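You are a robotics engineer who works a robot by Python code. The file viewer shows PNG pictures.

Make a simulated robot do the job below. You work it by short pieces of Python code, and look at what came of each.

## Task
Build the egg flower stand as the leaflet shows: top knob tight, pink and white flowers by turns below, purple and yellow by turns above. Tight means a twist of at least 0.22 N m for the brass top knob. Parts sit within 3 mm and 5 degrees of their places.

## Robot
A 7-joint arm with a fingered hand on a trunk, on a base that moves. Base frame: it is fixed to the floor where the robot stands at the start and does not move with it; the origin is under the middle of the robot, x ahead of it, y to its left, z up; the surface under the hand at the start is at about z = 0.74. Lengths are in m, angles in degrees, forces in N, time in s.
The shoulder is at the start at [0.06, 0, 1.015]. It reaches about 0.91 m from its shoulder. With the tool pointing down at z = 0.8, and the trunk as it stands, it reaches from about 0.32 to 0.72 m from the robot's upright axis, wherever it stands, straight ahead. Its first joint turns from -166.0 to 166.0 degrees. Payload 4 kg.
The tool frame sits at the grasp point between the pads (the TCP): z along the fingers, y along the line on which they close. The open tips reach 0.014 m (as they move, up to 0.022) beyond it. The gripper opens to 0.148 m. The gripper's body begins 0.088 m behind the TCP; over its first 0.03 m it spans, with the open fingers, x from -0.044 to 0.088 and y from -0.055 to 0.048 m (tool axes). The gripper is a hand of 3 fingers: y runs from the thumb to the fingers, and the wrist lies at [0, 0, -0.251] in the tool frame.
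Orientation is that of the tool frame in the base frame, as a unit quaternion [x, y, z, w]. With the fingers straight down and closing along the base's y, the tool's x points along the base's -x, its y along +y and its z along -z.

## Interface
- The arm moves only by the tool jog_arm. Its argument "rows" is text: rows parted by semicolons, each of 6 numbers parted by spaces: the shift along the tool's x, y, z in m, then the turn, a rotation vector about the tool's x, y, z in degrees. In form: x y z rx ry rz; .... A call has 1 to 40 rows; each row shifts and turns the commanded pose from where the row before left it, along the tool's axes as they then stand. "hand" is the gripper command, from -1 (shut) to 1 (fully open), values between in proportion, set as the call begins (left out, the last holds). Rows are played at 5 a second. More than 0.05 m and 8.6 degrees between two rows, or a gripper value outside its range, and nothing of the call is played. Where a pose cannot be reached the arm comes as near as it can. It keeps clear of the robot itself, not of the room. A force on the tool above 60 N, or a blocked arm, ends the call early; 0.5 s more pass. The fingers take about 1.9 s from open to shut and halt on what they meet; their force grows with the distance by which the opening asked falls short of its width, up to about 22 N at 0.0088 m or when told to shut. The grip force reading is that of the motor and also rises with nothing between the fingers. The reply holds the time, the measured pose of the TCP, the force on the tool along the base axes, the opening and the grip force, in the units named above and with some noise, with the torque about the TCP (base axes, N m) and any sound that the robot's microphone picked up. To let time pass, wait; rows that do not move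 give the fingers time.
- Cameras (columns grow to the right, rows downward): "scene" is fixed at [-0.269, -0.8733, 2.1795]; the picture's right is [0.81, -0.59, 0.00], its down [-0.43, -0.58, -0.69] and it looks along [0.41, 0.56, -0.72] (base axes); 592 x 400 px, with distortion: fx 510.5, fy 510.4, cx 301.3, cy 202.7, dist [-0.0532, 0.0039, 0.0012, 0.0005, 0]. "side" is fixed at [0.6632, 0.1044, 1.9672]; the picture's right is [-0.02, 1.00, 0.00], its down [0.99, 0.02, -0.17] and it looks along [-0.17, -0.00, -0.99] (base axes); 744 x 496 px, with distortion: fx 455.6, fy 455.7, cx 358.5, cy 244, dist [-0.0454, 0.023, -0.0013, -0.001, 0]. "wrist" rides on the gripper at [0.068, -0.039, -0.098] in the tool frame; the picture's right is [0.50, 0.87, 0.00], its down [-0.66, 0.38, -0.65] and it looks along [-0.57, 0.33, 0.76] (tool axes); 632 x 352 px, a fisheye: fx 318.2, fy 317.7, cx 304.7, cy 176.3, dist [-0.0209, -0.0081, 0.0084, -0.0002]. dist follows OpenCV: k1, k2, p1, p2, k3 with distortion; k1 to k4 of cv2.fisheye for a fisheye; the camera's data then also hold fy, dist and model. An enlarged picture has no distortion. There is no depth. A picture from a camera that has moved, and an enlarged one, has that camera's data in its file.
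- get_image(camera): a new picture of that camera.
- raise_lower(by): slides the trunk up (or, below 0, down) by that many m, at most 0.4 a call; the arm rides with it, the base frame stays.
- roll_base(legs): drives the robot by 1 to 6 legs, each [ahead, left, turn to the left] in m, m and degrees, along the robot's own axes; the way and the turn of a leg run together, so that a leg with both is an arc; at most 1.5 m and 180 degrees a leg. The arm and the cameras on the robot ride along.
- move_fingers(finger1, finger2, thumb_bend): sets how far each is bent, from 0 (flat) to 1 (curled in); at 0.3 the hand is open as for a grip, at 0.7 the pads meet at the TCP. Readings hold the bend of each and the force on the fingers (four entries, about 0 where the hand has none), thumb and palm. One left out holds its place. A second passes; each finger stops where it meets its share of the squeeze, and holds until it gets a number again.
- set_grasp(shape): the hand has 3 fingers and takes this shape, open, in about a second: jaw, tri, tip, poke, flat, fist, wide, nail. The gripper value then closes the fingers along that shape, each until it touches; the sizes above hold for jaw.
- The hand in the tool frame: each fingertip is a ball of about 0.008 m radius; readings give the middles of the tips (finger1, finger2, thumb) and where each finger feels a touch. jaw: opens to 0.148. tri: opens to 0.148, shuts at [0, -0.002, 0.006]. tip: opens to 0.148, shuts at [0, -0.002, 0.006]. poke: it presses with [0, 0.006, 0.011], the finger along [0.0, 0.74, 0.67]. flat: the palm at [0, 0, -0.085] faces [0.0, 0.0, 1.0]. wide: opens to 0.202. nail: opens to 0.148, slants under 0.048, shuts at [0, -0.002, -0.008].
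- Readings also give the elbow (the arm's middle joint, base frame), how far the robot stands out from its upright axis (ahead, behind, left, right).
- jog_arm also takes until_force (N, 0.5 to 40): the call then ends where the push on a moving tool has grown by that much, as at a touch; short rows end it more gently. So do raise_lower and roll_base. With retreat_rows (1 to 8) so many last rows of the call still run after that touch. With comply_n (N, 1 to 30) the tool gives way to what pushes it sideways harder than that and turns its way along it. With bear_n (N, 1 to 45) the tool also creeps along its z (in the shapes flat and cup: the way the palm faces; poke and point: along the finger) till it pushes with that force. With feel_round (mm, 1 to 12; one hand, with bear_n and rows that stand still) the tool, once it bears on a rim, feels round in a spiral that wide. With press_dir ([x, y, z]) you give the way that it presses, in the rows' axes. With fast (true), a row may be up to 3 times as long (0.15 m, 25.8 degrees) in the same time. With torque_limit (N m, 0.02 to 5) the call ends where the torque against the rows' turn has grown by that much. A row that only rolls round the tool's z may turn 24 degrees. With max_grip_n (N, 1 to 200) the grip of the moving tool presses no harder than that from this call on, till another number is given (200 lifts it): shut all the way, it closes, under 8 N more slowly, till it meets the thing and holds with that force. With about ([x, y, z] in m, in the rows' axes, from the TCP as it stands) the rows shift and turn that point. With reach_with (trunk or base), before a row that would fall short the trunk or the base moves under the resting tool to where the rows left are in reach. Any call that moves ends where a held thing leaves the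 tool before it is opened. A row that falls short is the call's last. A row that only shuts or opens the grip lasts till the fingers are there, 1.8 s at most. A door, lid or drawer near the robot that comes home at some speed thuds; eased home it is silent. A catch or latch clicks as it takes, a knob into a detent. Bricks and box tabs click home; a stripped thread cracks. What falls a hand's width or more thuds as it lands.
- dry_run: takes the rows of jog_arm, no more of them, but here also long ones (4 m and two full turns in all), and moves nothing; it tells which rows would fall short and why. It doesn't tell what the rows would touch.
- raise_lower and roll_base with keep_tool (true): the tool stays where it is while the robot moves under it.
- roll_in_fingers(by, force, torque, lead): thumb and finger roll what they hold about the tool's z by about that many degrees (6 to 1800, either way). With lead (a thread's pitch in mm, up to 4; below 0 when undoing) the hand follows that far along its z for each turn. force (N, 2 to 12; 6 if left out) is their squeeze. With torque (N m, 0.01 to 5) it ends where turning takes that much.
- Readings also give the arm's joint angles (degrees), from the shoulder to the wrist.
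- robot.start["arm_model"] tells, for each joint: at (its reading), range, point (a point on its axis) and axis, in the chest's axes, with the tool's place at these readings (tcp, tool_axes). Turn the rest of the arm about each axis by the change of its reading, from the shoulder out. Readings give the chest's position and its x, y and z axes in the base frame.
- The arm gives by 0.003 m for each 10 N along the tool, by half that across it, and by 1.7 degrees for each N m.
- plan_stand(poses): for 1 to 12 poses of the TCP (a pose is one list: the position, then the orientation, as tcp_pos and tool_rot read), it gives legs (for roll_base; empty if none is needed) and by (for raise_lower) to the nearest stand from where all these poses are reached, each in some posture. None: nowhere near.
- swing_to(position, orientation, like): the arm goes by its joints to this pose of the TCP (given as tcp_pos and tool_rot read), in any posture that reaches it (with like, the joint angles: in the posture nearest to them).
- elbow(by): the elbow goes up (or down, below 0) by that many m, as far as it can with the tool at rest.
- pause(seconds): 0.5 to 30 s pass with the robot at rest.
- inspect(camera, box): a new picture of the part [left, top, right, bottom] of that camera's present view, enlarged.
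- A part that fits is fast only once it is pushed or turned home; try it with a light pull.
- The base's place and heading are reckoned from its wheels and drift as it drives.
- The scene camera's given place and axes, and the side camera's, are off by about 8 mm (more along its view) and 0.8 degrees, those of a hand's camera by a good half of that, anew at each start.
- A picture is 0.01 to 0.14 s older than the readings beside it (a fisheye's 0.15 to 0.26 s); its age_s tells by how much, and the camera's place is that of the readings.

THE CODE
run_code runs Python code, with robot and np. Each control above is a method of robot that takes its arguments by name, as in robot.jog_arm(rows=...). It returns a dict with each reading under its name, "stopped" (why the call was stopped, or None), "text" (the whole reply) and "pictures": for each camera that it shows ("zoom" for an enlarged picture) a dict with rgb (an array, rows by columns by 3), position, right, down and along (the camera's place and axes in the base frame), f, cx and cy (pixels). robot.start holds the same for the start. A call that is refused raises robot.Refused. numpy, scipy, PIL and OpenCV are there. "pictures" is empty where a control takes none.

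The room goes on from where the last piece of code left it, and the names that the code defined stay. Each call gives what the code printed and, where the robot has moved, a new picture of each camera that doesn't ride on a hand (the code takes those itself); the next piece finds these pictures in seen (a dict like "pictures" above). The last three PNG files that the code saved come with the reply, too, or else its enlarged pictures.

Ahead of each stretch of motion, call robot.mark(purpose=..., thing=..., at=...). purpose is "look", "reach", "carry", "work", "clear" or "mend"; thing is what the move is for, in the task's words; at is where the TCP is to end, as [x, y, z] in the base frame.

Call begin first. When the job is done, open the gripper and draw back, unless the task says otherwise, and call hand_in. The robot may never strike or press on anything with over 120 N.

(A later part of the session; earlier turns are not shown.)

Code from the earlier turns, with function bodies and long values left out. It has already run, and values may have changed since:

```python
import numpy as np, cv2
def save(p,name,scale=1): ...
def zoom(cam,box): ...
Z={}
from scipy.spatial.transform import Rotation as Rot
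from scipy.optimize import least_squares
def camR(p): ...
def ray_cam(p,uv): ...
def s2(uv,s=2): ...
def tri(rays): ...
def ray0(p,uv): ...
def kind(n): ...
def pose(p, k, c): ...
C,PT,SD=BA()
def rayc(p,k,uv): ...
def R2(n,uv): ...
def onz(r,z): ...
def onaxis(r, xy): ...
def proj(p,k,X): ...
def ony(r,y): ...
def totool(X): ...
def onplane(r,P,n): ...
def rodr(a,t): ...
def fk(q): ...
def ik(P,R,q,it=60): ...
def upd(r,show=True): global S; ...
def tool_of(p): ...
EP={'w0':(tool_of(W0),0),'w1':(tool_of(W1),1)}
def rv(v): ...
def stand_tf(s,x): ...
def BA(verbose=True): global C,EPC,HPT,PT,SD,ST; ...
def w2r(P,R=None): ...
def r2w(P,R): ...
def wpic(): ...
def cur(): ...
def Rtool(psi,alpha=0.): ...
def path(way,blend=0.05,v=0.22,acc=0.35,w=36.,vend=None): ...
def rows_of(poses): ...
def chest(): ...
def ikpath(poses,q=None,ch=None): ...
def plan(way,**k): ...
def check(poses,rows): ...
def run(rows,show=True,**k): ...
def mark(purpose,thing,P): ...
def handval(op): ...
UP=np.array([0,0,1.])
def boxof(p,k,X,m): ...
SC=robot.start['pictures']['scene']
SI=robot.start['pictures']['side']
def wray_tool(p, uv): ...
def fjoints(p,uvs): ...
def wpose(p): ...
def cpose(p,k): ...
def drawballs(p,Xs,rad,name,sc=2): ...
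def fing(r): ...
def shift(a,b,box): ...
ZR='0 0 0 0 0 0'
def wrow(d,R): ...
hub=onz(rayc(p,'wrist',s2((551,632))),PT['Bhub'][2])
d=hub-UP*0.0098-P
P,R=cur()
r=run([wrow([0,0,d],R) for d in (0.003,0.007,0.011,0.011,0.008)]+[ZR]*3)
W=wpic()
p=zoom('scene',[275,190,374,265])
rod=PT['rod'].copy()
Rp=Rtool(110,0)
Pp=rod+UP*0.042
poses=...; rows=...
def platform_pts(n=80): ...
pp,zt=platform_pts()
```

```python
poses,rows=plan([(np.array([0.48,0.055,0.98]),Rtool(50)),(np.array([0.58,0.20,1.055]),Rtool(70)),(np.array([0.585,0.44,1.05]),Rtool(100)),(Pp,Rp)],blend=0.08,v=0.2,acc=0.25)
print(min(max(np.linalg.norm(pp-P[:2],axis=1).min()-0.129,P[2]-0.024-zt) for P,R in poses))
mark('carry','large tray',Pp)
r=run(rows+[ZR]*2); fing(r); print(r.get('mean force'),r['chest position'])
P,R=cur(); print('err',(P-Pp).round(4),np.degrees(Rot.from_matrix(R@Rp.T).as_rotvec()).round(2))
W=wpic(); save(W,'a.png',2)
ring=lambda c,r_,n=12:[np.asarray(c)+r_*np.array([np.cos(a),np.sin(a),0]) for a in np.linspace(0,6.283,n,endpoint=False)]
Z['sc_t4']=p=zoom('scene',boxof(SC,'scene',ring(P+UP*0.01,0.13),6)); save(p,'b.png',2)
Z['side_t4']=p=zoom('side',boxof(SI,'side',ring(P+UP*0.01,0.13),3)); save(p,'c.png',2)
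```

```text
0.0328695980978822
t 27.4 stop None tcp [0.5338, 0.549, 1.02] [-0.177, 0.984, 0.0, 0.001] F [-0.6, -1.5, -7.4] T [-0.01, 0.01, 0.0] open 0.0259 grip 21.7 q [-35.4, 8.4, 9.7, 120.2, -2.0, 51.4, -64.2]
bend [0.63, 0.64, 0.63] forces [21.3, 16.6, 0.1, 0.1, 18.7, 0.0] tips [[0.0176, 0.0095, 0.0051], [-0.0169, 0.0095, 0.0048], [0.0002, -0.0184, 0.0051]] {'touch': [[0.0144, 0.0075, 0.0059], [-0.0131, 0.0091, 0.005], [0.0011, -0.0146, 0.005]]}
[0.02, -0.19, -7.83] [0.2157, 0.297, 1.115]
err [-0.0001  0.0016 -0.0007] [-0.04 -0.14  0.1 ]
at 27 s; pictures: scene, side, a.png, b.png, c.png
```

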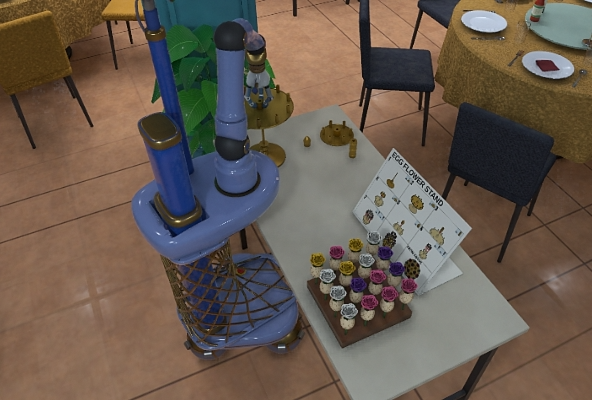

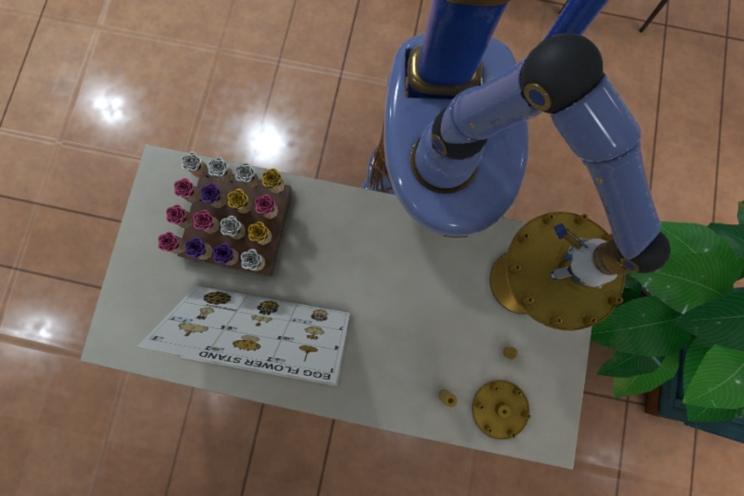

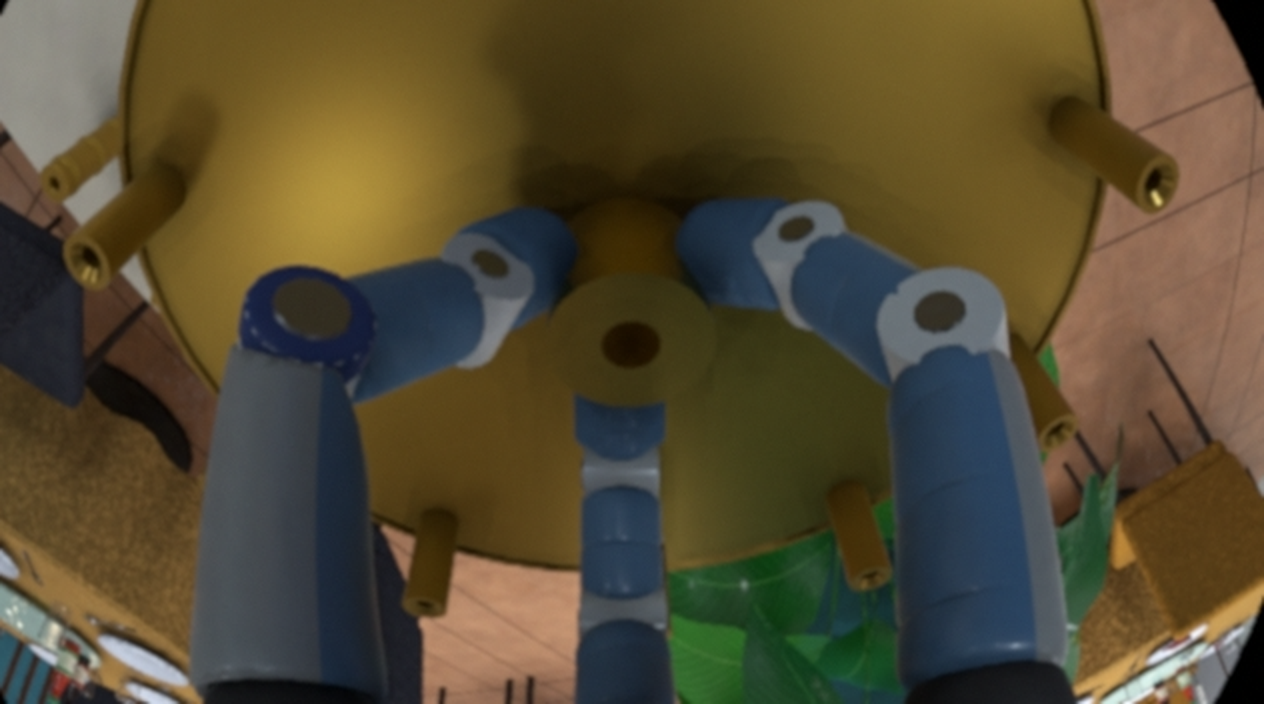

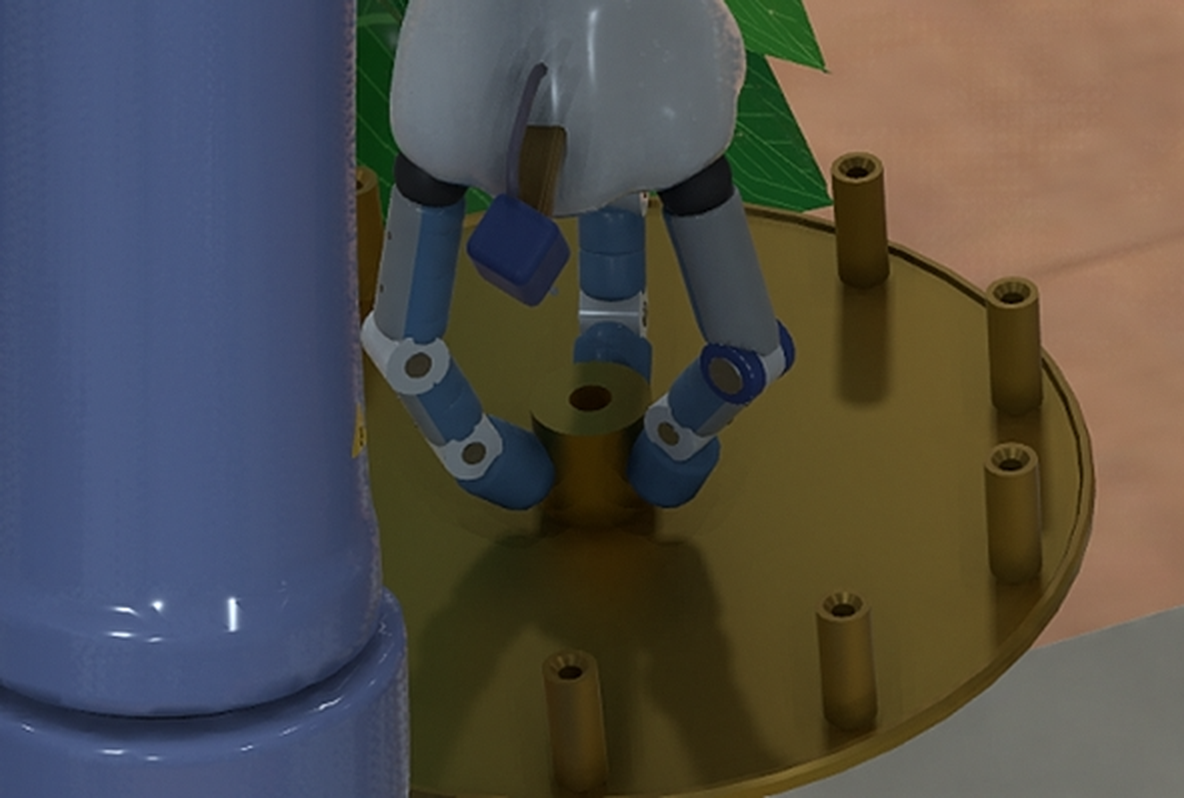

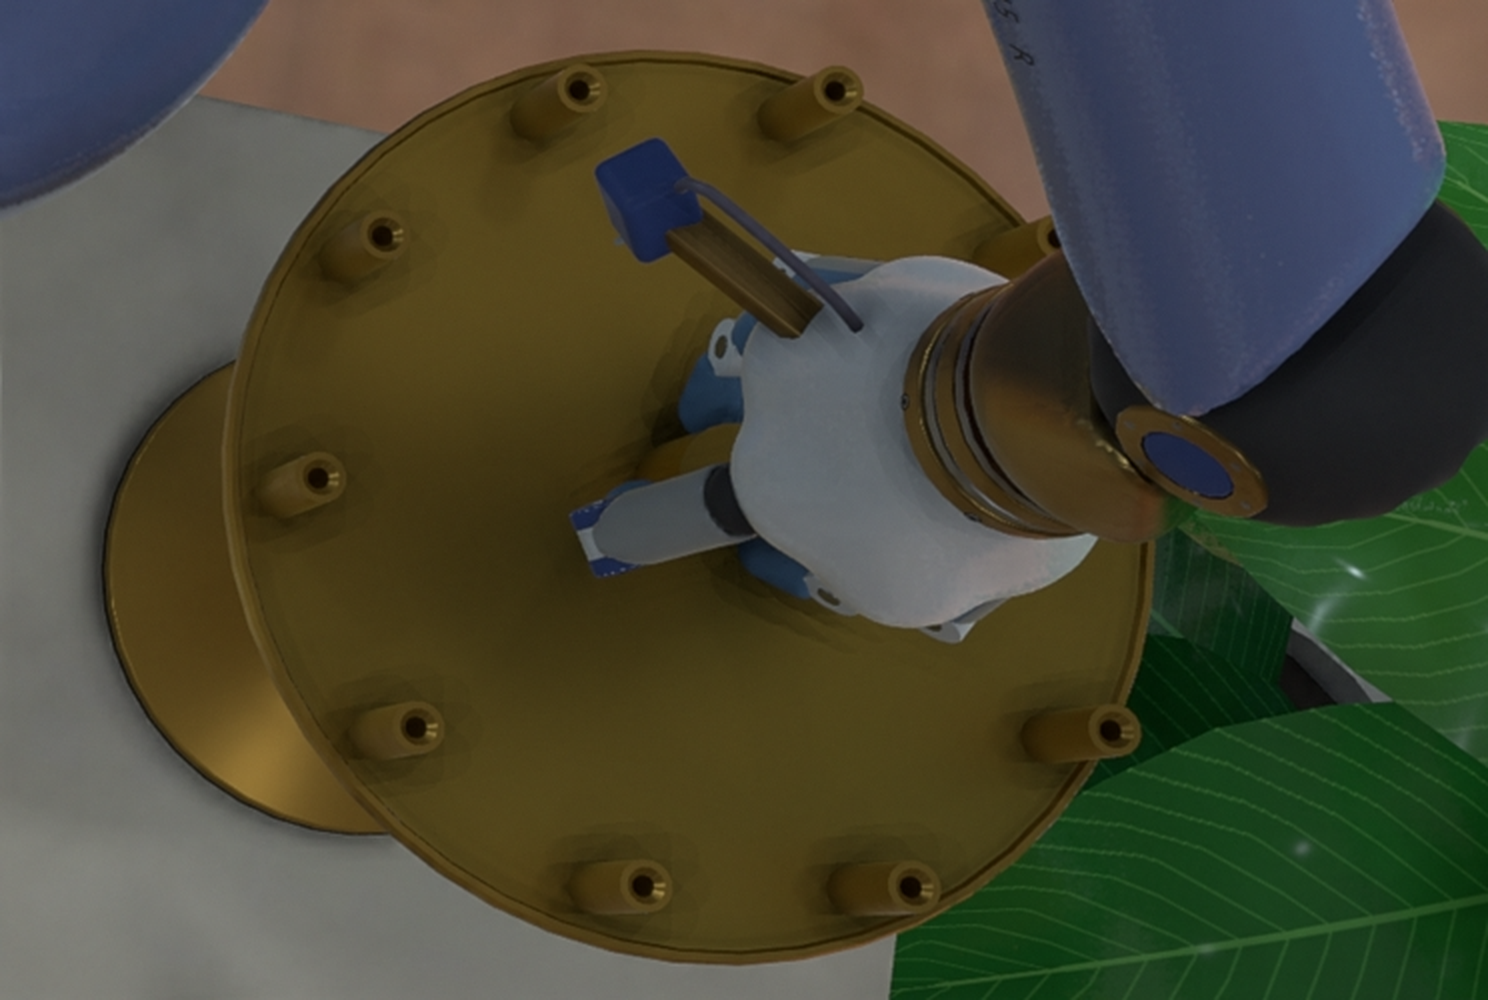

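```python
def traymodel(n,r_): 
    a=np.arange(n)*2*np.pi/n; return np.r_[np.c_[r_*np.cos(a),r_*np.sin(a),np.full(n,0.004)],[[0,0,0]]]   # origin: hub top
RB=np.mean([np.linalg.norm((PT['B%d'%i]-PT['Bhub'])[:2]) for i in range(10)]); RS=np.mean([np.linalg.norm((PT['S%d'%i]-PT['Shub'])[:2]) for i in range(6)]); print(RB,RS)
def fit_tray(obs,c0,n=10,r_=None,level=False):
    """obs: [(picture,kind,[uv in the doubled picture])]"""
    Mo=traymodel(n,r_ or (RB if n==10 else RS)); best=None
    for yaw in np.arange(0,360/n,2.):
        X=c0+Mo@rv([0,0,np.radians(yaw)]).T; tot=0;A=[]
        for p,k,uvs in obs:
            u=proj(p,k,X)*2+.5; D=np.linalg.norm(np.array(uvs)[:,None]-u[None],axis=2); tot+=D.min(1).sum();A.append(D.argmin(1))
        if best is None or tot<best[0]: best=(tot,yaw,A)
    _,yaw,A=best
    def f(x):
        X=x[:3]+Mo@(rv([x[3],x[4],0])@rv([0,0,x[5]])).T
        return np.concatenate([((proj(p,k,X[a])*2+.5)-np.array(uvs)).ravel() for (p,k,uvs),a in zip(obs,A)]+[x[3:5]*(1e5 if level else 0)])
    s=least_squares(f,np.r_[c0,0,0,np.radians(yaw)],x_scale=1e-3); x=s.x
    Rt=rv([x[3],x[4],0])@rv([0,0,x[5]])
    print('hub top',x[:3].round(4),'tilt',np.degrees(x[3:5]).round(2),'yaw',np.degrees(x[5]).round(1),'rms',np.sqrt(np.mean(s.fun**2)).round(2),'bottom',(x[:3]-Rt[:,2]*0.034).round(4))
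    return x[:3],Rt
o_side=(Z['side_t4'],'side',[(583,88),(840,89),(1116,730),(915,888),(646,886),(419,727),(322,477),(385,234)])
o_sc=(Z['sc_t4'],'scene',[(590,398),(856,168),(1012,293),(1011,460),(842,606),(569,668)])
o_w=(W,'wrist',[(631,344),(88,262),(1158,187),(1057,431),(869,577),(426,606)])
c0=P+UP*0.01
cf_,Rf=fit_tray([o_side,o_sc],c0); cw,Rw=fit_tray([o_w],c0); ca,Ra=fit_tray([o_side,o_sc,o_w],c0); print('rod',rod,'tcp',P)
```

```text
0.11468927227095542 0.06004780410016685
hub top [0.5356 0.551  1.0294] tilt [ 1.18 -1.09] yaw 18.9 rms 1.03 bottom [0.5362 0.5517 0.9954]
hub top [0.5365 0.5517 1.0298] tilt [ 0.49 -0.91] yaw 18.7 rms 0.76 bottom [0.5371 0.552  0.9958]
hub top [0.5359 0.5512 1.0296] tilt [ 1.08 -1.12] yaw 18.8 rms 2.0 bottom [0.5366 0.5518 0.9956]
rod [0.53775329 0.54958436 0.98006903] tcp [0.53765246 0.55118757 1.02138263]
at 27 s; pictures: none, as the robot has not moved
```

```python
P,R=cur()
bot=np.array([0.5364,0.5517,0.9955]); dR=rv(-np.radians([1.0,-1.05,0]))
Rn=dR@R; off=dR@(P-bot)
def hp(z): return (np.r_[rod[:2],z]+off,Rn)     # hand pose for the tray's underside at height z
poses,rows=plan([hp(rod[2]+0.006),hp(rod[2]-0.024)],blend=0.004,v=0.018,w=5)
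mark('work','large tray',hp(rod[2]-0.024)[0])
r=run(rows,until_force=3); fing(r); print(r['text'][:300])
P,R=cur(); print('underside',(P-off-rod).round(4))
W=wpic(); save(W,'a.png',2)
```

```text
t 30.3 stop None tcp [0.5369, 0.5454, 0.9821] [-0.176, 0.984, -0.006, -0.008] F [0.1, -1.1, -7.3] T [0.0, -0.01, -0.02] open 0.0252 grip 21.6 q [-39.2, 13.1, 5.2, 121.7, -1.8, 46.5, -64.9]
bend [0.63, 0.64, 0.63] forces [22.2, 15.7, 0.0, 0.1, 19.5, 0.1] tips [[0.0176, 0.0095, 0.0051], [-0.016, 0.0103, 0.0054], [0.0002, -0.0184, 0.0051]] {'touch': [[0.0137, 0.0072, 0.0061], [-0.0129, 0.0092, 0.0051], [0.001, -0.0148, 0.0051]]}
time: 30.3
tcp_pos: [0.5369, 0.5454, 0.9821]
tool_rot: [-0.176, 0.984, -0.006, -0.008]
ft_force: [0.1, -1.1, -7.3]
wrist_torque: [0.0, -0.01, -0.02]
opening: 0.0252
finger_force: 21.6
shape: jaw
bend: [0.63, 0.64, 0.63]
finger forces: [22.2, 15.7, 0.0, 0.1, 19.5, 0.1]
fingertips: [[0.0176, 0.0095, 0
underside [ 0.0002 -0.0002 -0.0243]
at 30 s; pictures: scene, side, a.png
```

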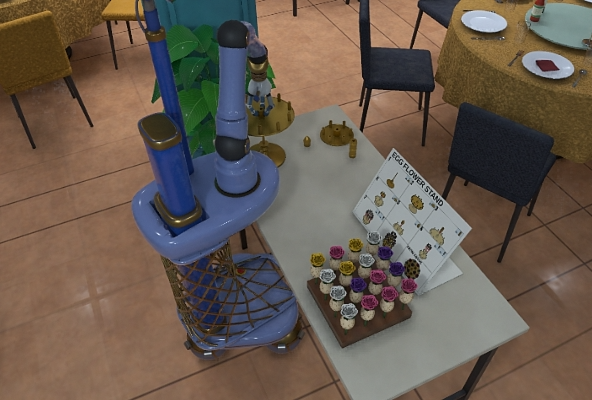

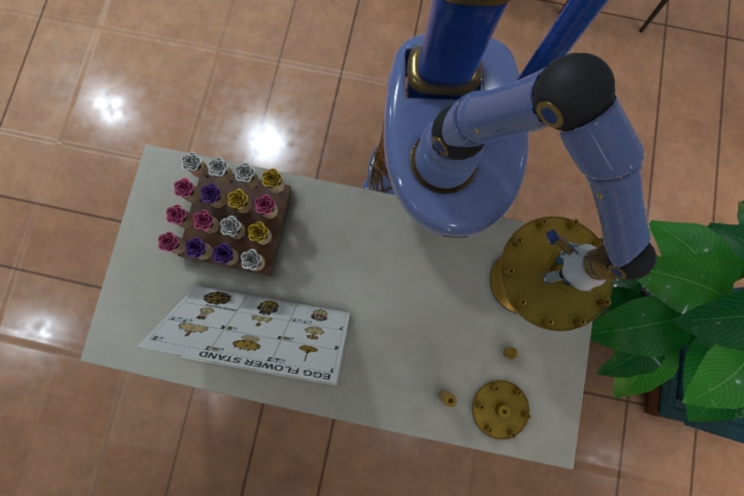

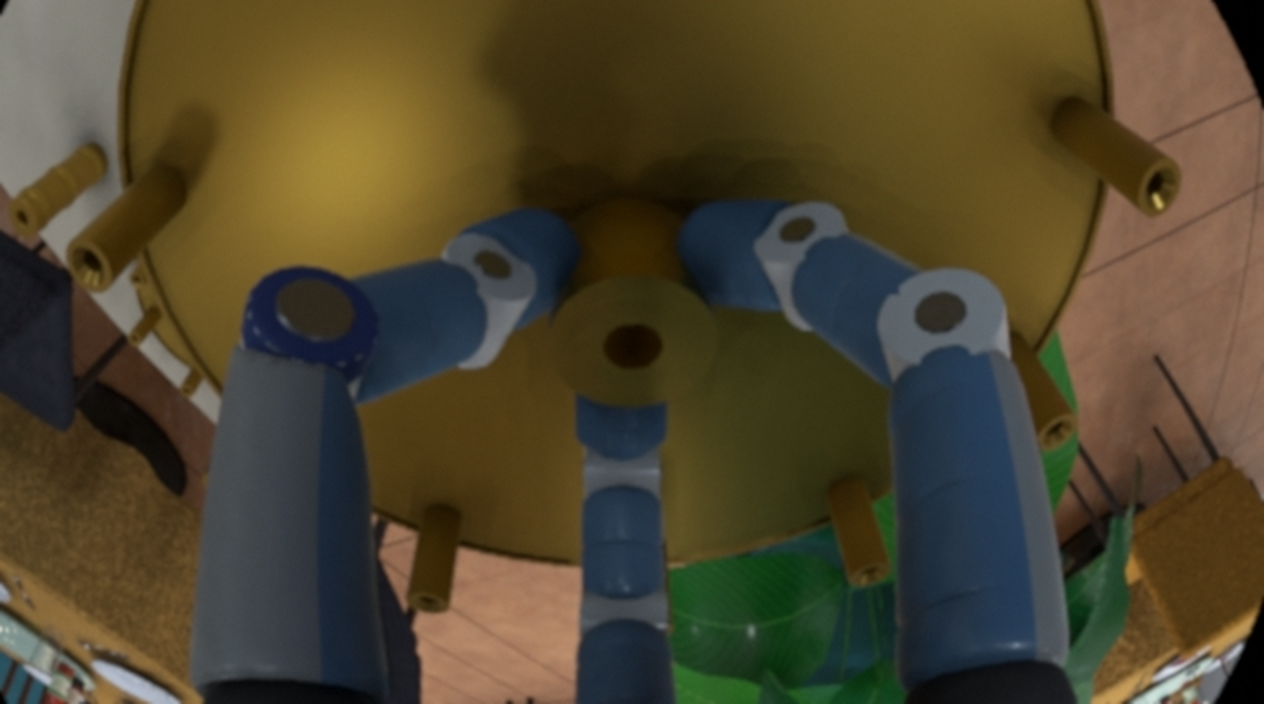

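```python
P,R=cur()
tg=hp(0)[0].copy(); tg[2]=rod[2]-0.085+0.001
poses,rows=plan([(tg,Rn)],v=0.025)
mark('carry','large tray',tg)
r=run(rows+[ZR]*2,until_force=4); fing(r); print(r.get('mean force'))
P,R=cur(); print('tcp',(P-rod).round(4),'underside over collar',round((P-off)[2]-PT['collar'][2],4))
W=wpic(); save(W,'a.png',2)
Z['sc_t5']=p=zoom('scene',boxof(SC,'scene',ring(P+UP*0.03,0.10)+ring(P-UP*0.04,0.10),6)); save(p,'b.png',2)
```

```text
t 34.8 stop None tcp [0.5366, 0.5473, 0.8951] [-0.177, 0.984, -0.01, -0.011] F [0.8, -1.6, -6.1] T [-0.01, -0.04, 0.0] open 0.0244 grip 22.8 q [-39.8, 24.4, 4.9, 124.9, -4.2, 32.6, -62.6]
bend [0.63, 0.64, 0.64] forces [22.1, 15.1, 0.1, 0.0, 18.9, 0.0] tips [[0.0178, 0.0106, 0.005], [-0.0162, 0.0088, 0.0051], [0.0, -0.0188, 0.0056]] {'touch': [[0.0146, 0.0074, 0.0064], [-0.0129, 0.0078, 0.005], [0.0008, -0.0142, 0.0057]]}
[0.26, -1.23, -7.19]
tcp [ 0.002  -0.0002 -0.0833] underside over collar 0.055
at 35 s; pictures: scene, side, a.png, b.png
```

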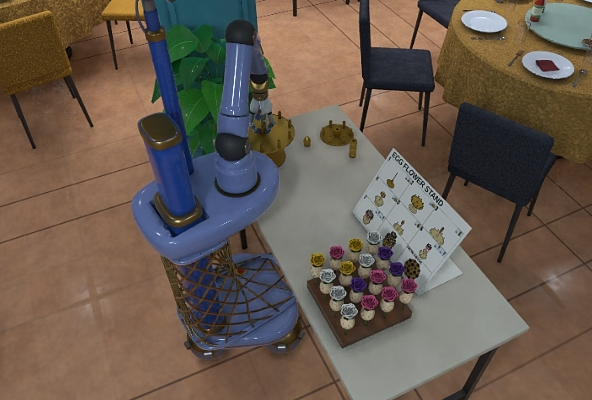

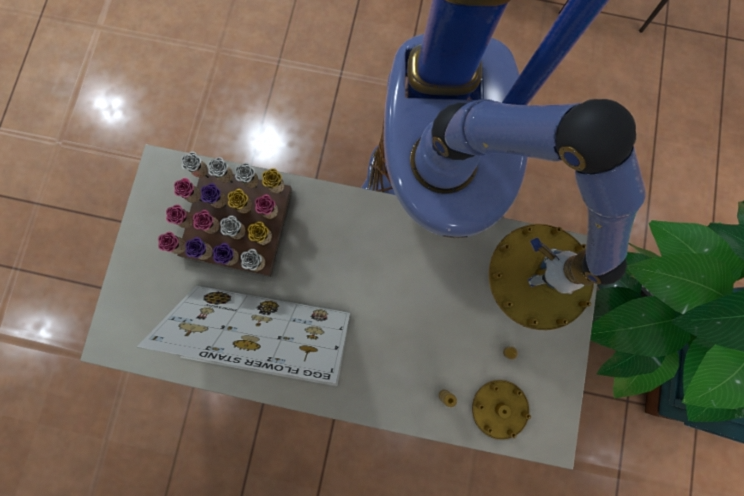

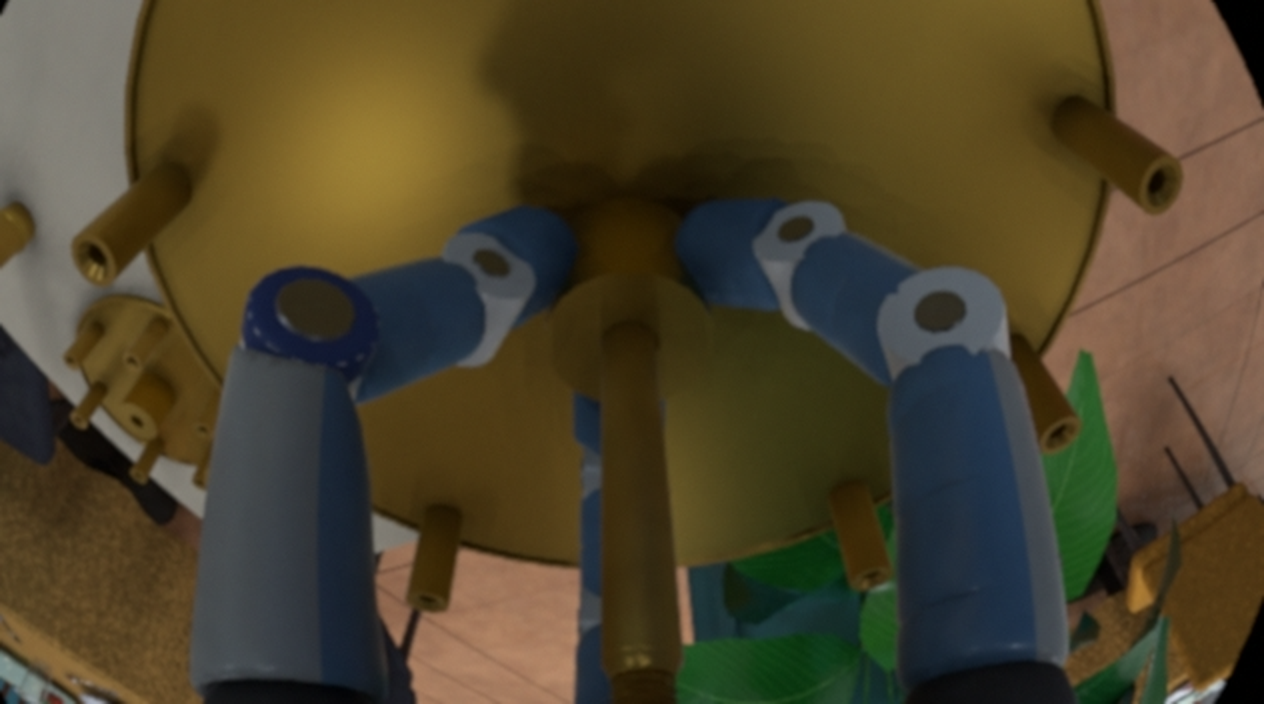

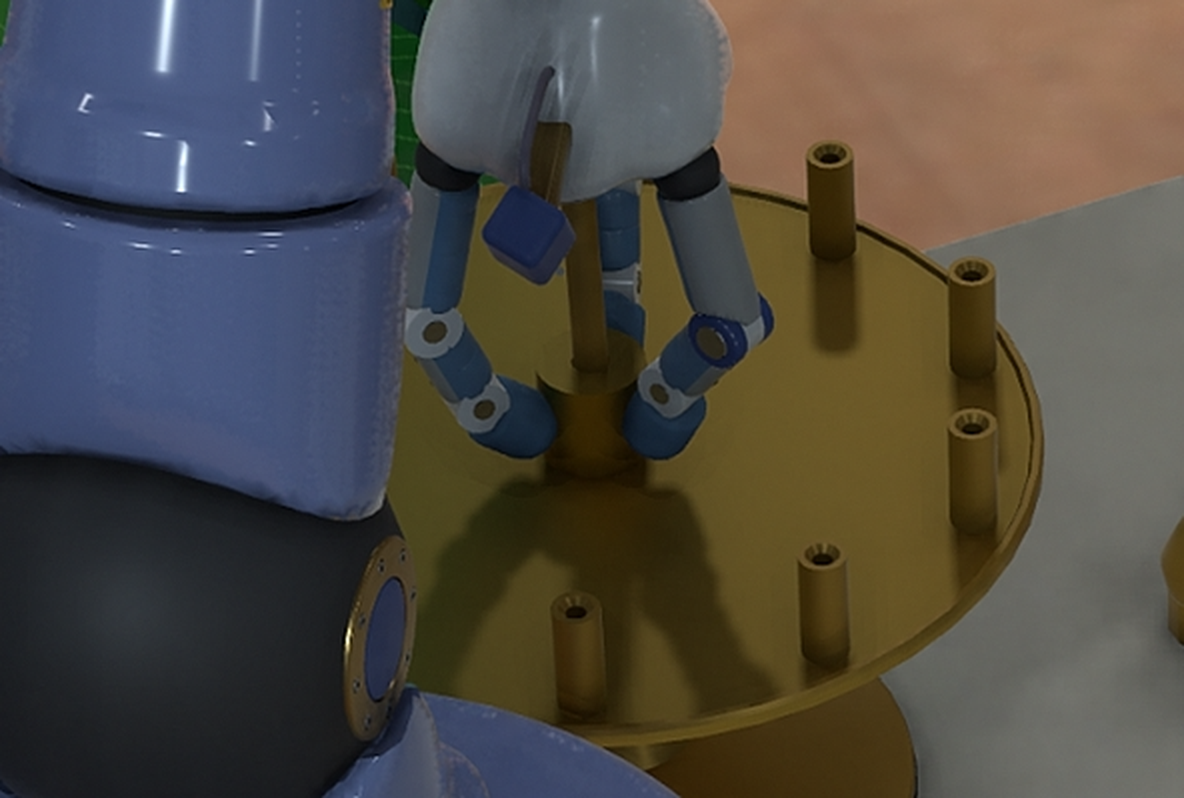

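```python
r=run([ZR]*3,max_grip_n=9); fing(r); print(r.get('mean force'))
W=wpic(); save(W,'a.png',2)
```

```text
t 35.9 stop None tcp [0.5367, 0.5473, 0.8953] [-0.176, 0.984, -0.01, -0.01] F [0.2, -2.2, -7.7] T [-0.02, -0.05, 0.0] open 0.0249 grip 9.3 q [-39.8, 24.4, 4.9, 124.9, -4.2, 32.5, -62.6]
bend [0.63, 0.63, 0.64] forces [10.9, 5.7, 0.0, 0.1, 8.0, 0.1] tips [[0.0193, 0.0101, 0.0058], [-0.0172, 0.0113, 0.0058], [-0.0002, -0.0199, 0.0059]] {'touch': [[0.0144, 0.0074, 0.0058], [-0.0117, 0.0093, 0.006], [0.0006, -0.0146, 0.0049]]}
[0.46, -1.29, -7.02]
at 36 s; pictures: scene, side, a.png
```

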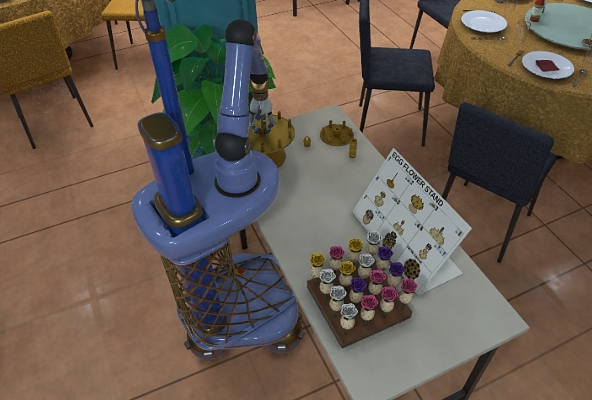

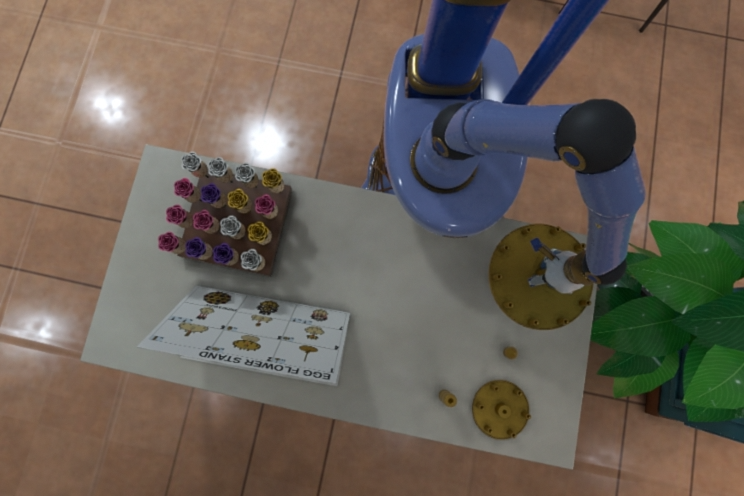

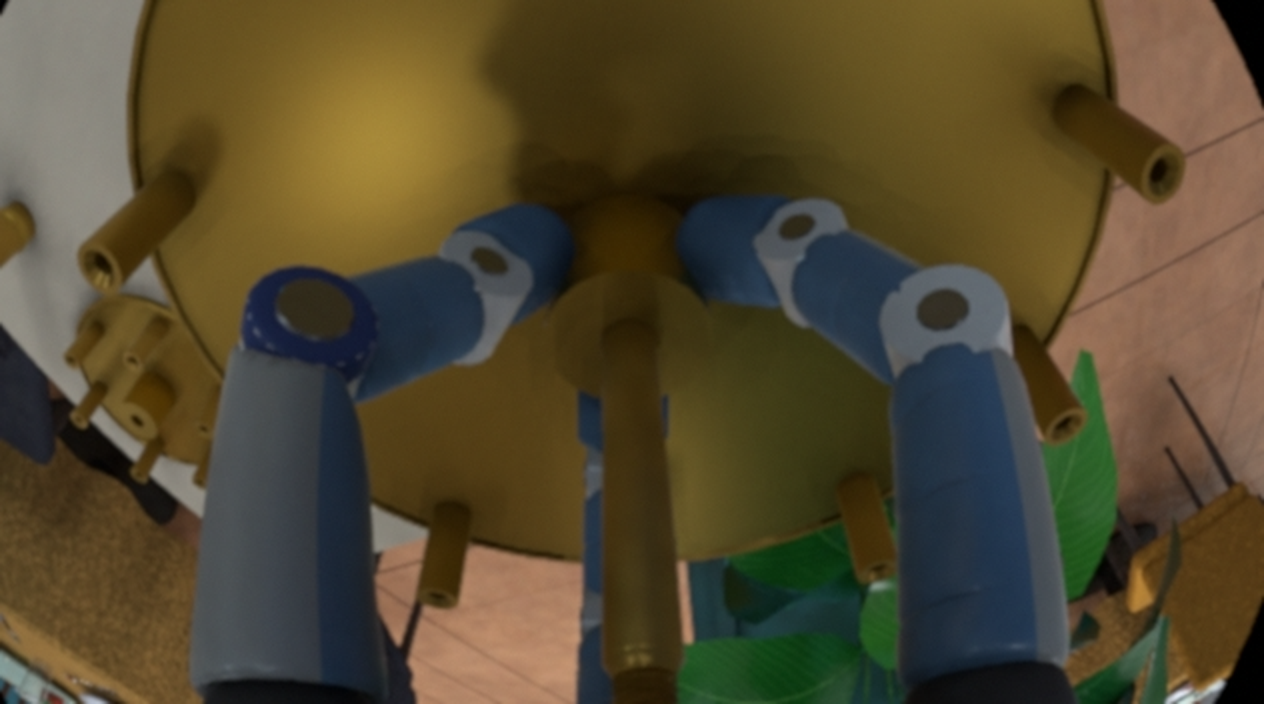

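```python
r=run([ZR]*3,max_grip_n=5); fing(r); print(r.get('mean force'), r['text'][-200:])
W=wpic(); save(W,'a.png',2)
```

```text
t 36.7 stop None tcp [0.5365, 0.5473, 0.8955] [-0.176, 0.984, -0.01, -0.012] F [0.0, -1.1, -5.3] T [-0.02, -0.01, -0.02] open 0.0261 grip 5.0 q [-39.8, 24.4, 4.9, 124.9, -4.2, 32.6, -62.6]
bend [0.63, 0.63, 0.63] forces [5.0, 3.4, 0.0, 0.0, 4.3, 0.1] tips [[0.0193, 0.0101, 0.0058], [-0.018, 0.0118, 0.0062], [-0.0002, -0.021, 0.0061]] {'touch': [[0.0142, 0.0067, 0.0062], [-0.0119, 0.0102, 0.0051], [0.0019, -0.0156, 0.0063]]}
[0.54, -1.18, -6.64] , heading: [0.2171, 0.2992, -0.4]
stands out: [0.382, 0.343, 0.329, 0.307]
chest position: [0.2152, 0.2964, 1.1144]
chest axes: [[1.0, -0.0032, -0.0003], [0.0032, 1.0, -0.0002], [0.0003, 0.0002, 1.0]]
at 37 s; pictures: scene, side, a.png
```

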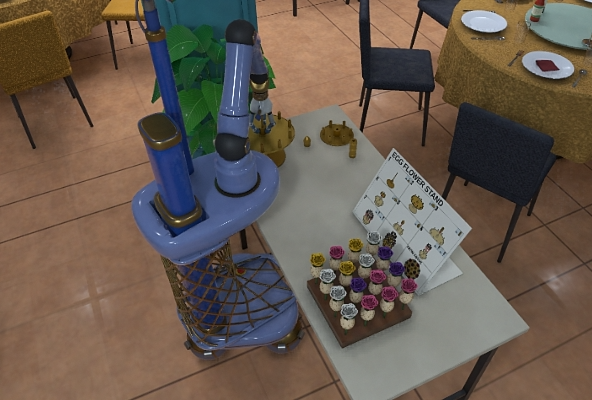

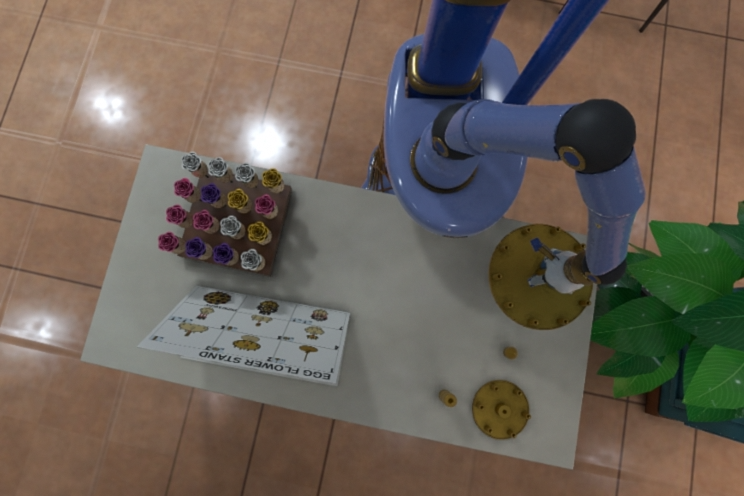

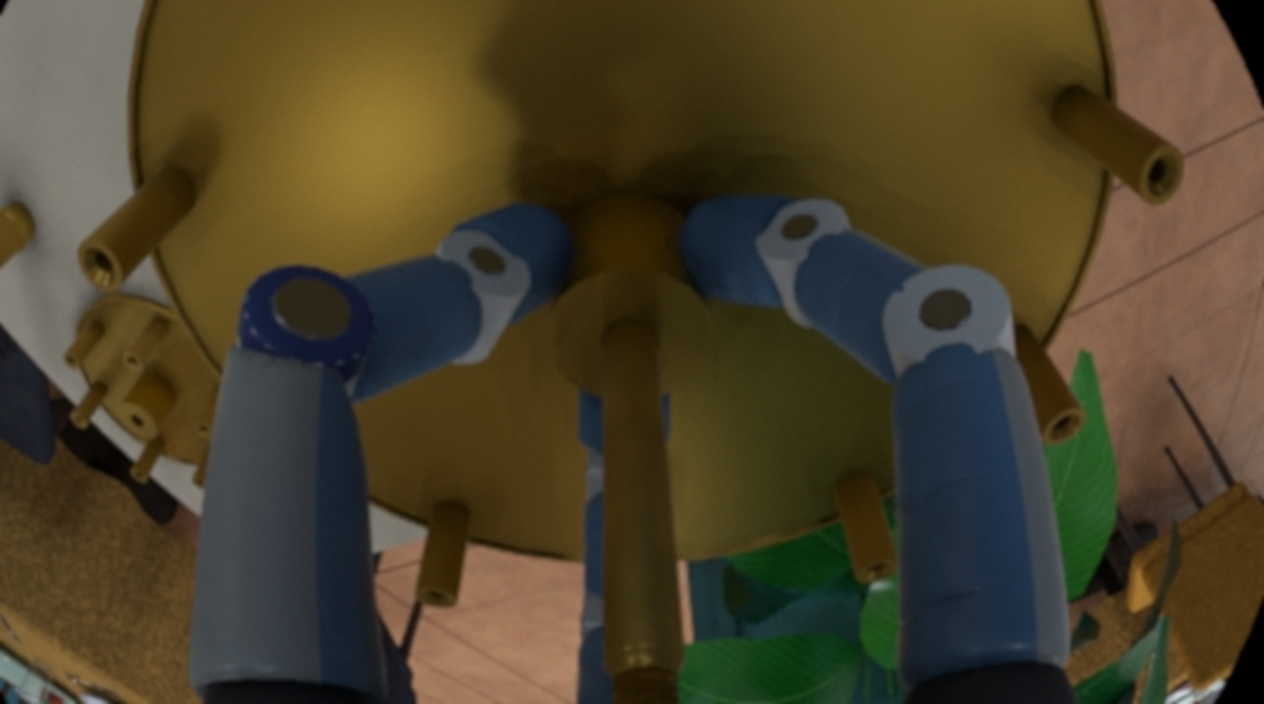

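```python
P,R=cur(); Pv,Rv=P,R
def axis_in_tool(P,R,xy,zt=0.006):
    o=R.T@(np.r_[xy[:2],P[2]]-P); d=R.T@UP; return o+d*(zt-o[2])/d[2]
a0=axis_in_tool(P,R,rod); print(a0, np.degrees(np.arcsin(R[2,1])), np.degrees(np.arcsin(R[2,0])))
zf=(P+R@np.array([0,0.0105,0.006]))[2]      # height of the two fingers
axy=rod[:2]+np.array([0.0002,-0.0004])
def lean(al,dz=0.,dy=0.):
    Rl=Rtool(110.3,al); a=a0+np.array([0,0.002*(1/np.cos(np.radians(al))-1)/0.1547+dy,0])
    Pl=np.r_[axy,0]-Rl@a; Pl[2]=zf+dz-(Rl@np.array([0,0.0105,0.006]))[2]; return Pl,Rl
poses=[(P,R)]*3+[lean(a) for a in (1.5,4,7,10,13,15.5,17)]; rows=rows_of(poses); check(poses,rows)
mark('carry','large tray',lean(30,-0.05)[0])
r=run(rows+[ZR]*2,max_grip_n=15,torque_limit=0.7); fing(r); print(r.get('mean force'))
W=wpic(); save(W,'a.png',2)
P,R=cur(); print(axis_in_tool(P,R,rod),(P-poses[-1][0]).round(4))
```

```text
[0.00157312 0.00092622 0.006     ] -0.9150326499803769 1.5088254953832145
9 rows; ik err 0.0001 end q [-12.  25.  22. 131.  19.  23. -96.] margin [124.  93. 125.  16. 145.  82.  76.]
every row is in reach
fingertips at the last pose, as now bent (base frame): [[0.515, 0.548, 0.889], [0.549, 0.563, 0.89], [0.543, 0.527, 0.88]]
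t 37.4 stop stopped in row 2: the held thing left the tool; the commanded pose is now the measured one tcp [0.5339, 0.5468, 0.8976] [-0.176, 0.984, -0.01, -0.012] F [-3.3, 0.3, -2.4] T [-0.02, 0.04, -0.04] open 0.0194 grip 14.8 q [-39.9, 24.3, 5.0, 124.9, -4.1, 32.8, -62.6]
bend [0.71, 0.71, 0.66] forces [8.6, 5.8, 0.0, 0.1, 7.0, 0.1] tips [[0.0086, 0.0044, 0.0018], [-0.0088, 0.0064, 0.0024], [0.0002, -0.0116, 0.0033]] {'touch': [[0.0039, 0.0021, 0.0019], [-0.0038, 0.0029, 0.0015], [-0.0007, -0.0059, 0.0032]]}
None
[ 0.00041376 -0.00034662  0.006     ] [-0.0024  0.0035  0.0035]
at 37 s; pictures: scene, side, a.png
```

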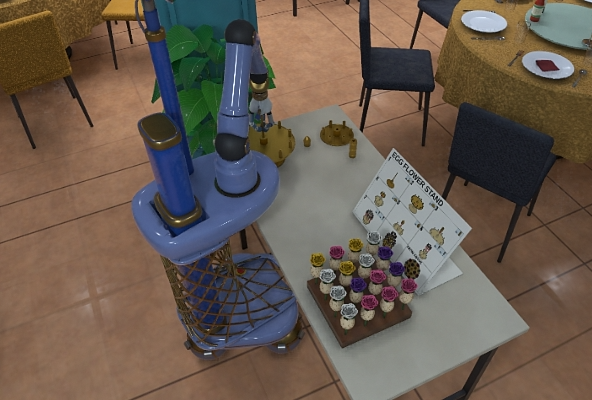

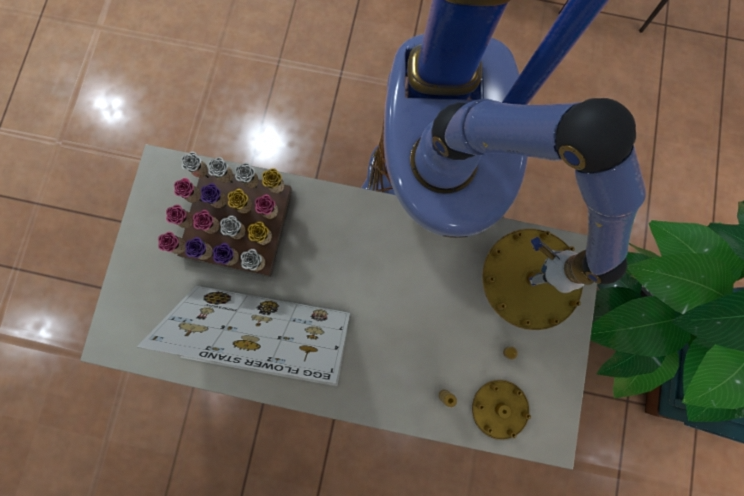

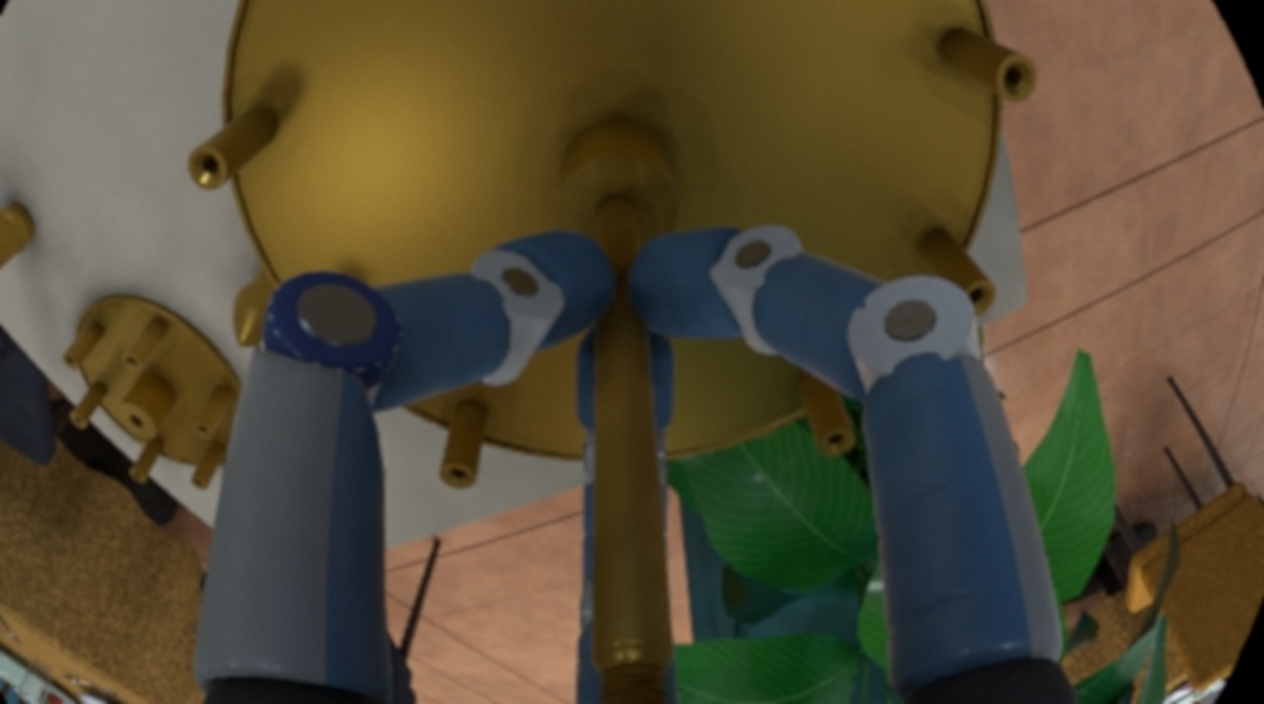

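```python
print(r['text'][:120],[k for k in r if 'sound' in k or 'heard' in k], r['text'][-300:])
P,R=cur()
sp=PT['spacer'].copy(); Rs_=Rtool(70,0); Ps=sp-UP*0.016
print(sp)
poses,rows=plan([(np.r_[rod[:2],1.03],Rtool(108)),(np.array([0.66,0.46,1.04]),Rtool(92)),(Ps+UP*0.10,Rs_),(Ps+UP*0.045,Rs_)],blend=[0.035,0.08,0.05],v=0.22)
check(poses,rows); print([(np.round(p_[:2]-rod[:2],3),round(p_[2],3)) for p_,_ in poses[:9]])
```

```text
time: 37.4
tcp_pos: [0.5339, 0.5468, 0.8976]
tool_rot: [-0.176, 0.984, -0.01, -0.012]
ft_force: [-3.3, 0.3, -2.4]
wrist_ [] obot x, y, heading: [0.2171, 0.2992, -0.4]
stands out: [0.381, 0.343, 0.329, 0.307]
chest position: [0.2148, 0.2963, 1.1143]
chest axes: [[1.0, -0.0031, 0.0001], [0.0031, 1.0, -0.0002], [-0.0001, 0.0002, 1.0]]
stopped in row 2: the held thing left the tool; the commanded pose is now the measured one
[0.83883633 0.33366925 0.82591924]
18 rows; ik err 0.0001 end q [ -6.  53.  -4.  77.   4.  50. -69.] margin [124.  65. 141.  22. 159.  59. 100.]
every row is in reach
fingertips at the last pose, as now bent (base frame): [[0.831, 0.339, 0.854], [0.848, 0.334, 0.855], [0.834, 0.321, 0.853]]
[(array([0.   , 0.001]), np.float64(0.897)), (array([0.   , 0.001]), np.float64(0.906)), (array([0., 0.]), np.float64(0.927)), (array([0., 0.]), np.float64(0.962)), (array([0., 0.]), np.float64(0.998)), (array([ 0.007, -0.005]), np.float64(1.022)), (array([ 0.027, -0.02 ]), np.float64(1.032)), (array([ 0.058, -0.043]), np.float64(1.035)), (array([ 0.093, -0.068]), np.float64(1.034))]
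at 37 s; pictures: scene, side
```

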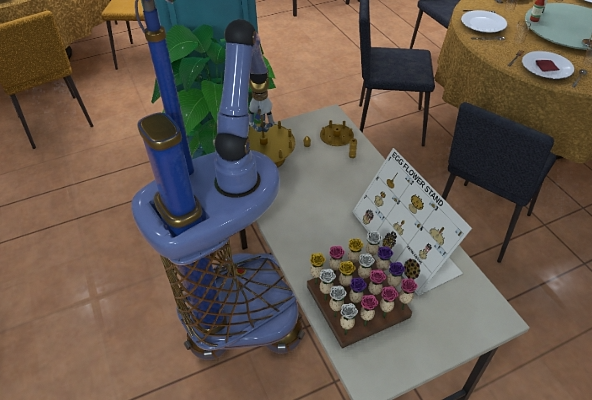

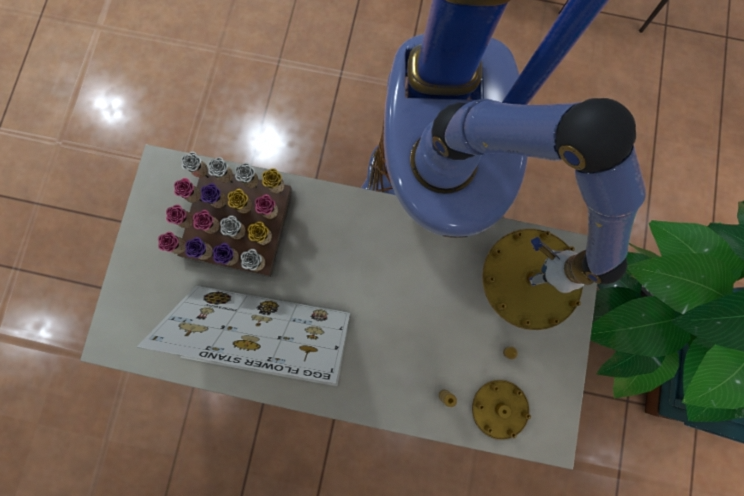

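```python
P,R=cur()
mark('clear','large tray',P)
r=run([ZR]*2,hand=handval(0.056),max_grip_n=200); fing(r)
Ps=sp-UP*0.018
poses,rows=plan([(np.r_[rod[:2],1.03],Rtool(108)),(np.array([0.66,0.46,1.04]),Rtool(92)),(Ps+UP*0.11,Rs_),(Ps,Rs_)],blend=[0.035,0.08,0.06],v=0.22)
mark('reach','spacer',Ps)
r=run(rows+[ZR]*2); fing(r)
P,R=cur(); print('err',(P-Ps).round(4),np.degrees(Rot.from_matrix(R@Rs_.T).as_rotvec()).round(2))
W=wpic(); save(W,'a.png',2); EP['w6']=(tool_of(W),1); Z['w6_full']=W
print(proj(W,'wrist',sp)*2+.5)
Z['sc_t6']=p=zoom('scene',boxof(SC,'scene',ring(np.r_[rod[:2],0.85],0.13)+[rod],4)); save(p,'b.png',2)
Z['side_t6']=p=zoom('side',boxof(SI,'side',ring(np.r_[rod[:2],0.85],0.13),3)); save(p,'c.png',2)
```

```text
t 40.0 stop None tcp [0.5337, 0.5471, 0.8978] [-0.176, 0.984, -0.01, -0.012] F [0.2, 0.7, -0.9] T [0.03, -0.03, -0.02] open 0.0564 grip 0.1 q [-39.9, 24.2, 5.0, 124.9, -4.2, 32.7, -62.4]
bend [0.55, 0.55, 0.55] forces [0.1, 0.0, 0.0, 0.0, 0.0, 0.0] tips [[0.0302, 0.0178, 0.0064], [-0.0298, 0.0175, 0.006], [0.0, -0.0368, 0.0062]] {}
t 44.3 stop None tcp [0.8383, 0.3319, 0.809] [0.169, 0.986, 0.0, 0.002] F [0.4, -0.7, 0.1] T [-0.01, -0.02, -0.01] open 0.0568 grip 0.1 q [-8.1, 58.6, -7.0, 75.8, 8.3, 45.8, -72.0]
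bend [0.55, 0.55, 0.55] forces [0.1, 0.0, 0.1, 0.0, 0.1, 0.0] tips [[0.0302, 0.0178, 0.0064], [-0.0298, 0.0175, 0.006], [0.0, -0.0368, 0.0062]] {}
err [0.0018 0.0009 0.0026] [-0.06 -0.37  0.29]
[[623.36897744 363.08704908]]
at 44 s; pictures: scene, side, a.png, b.png, c.png
```

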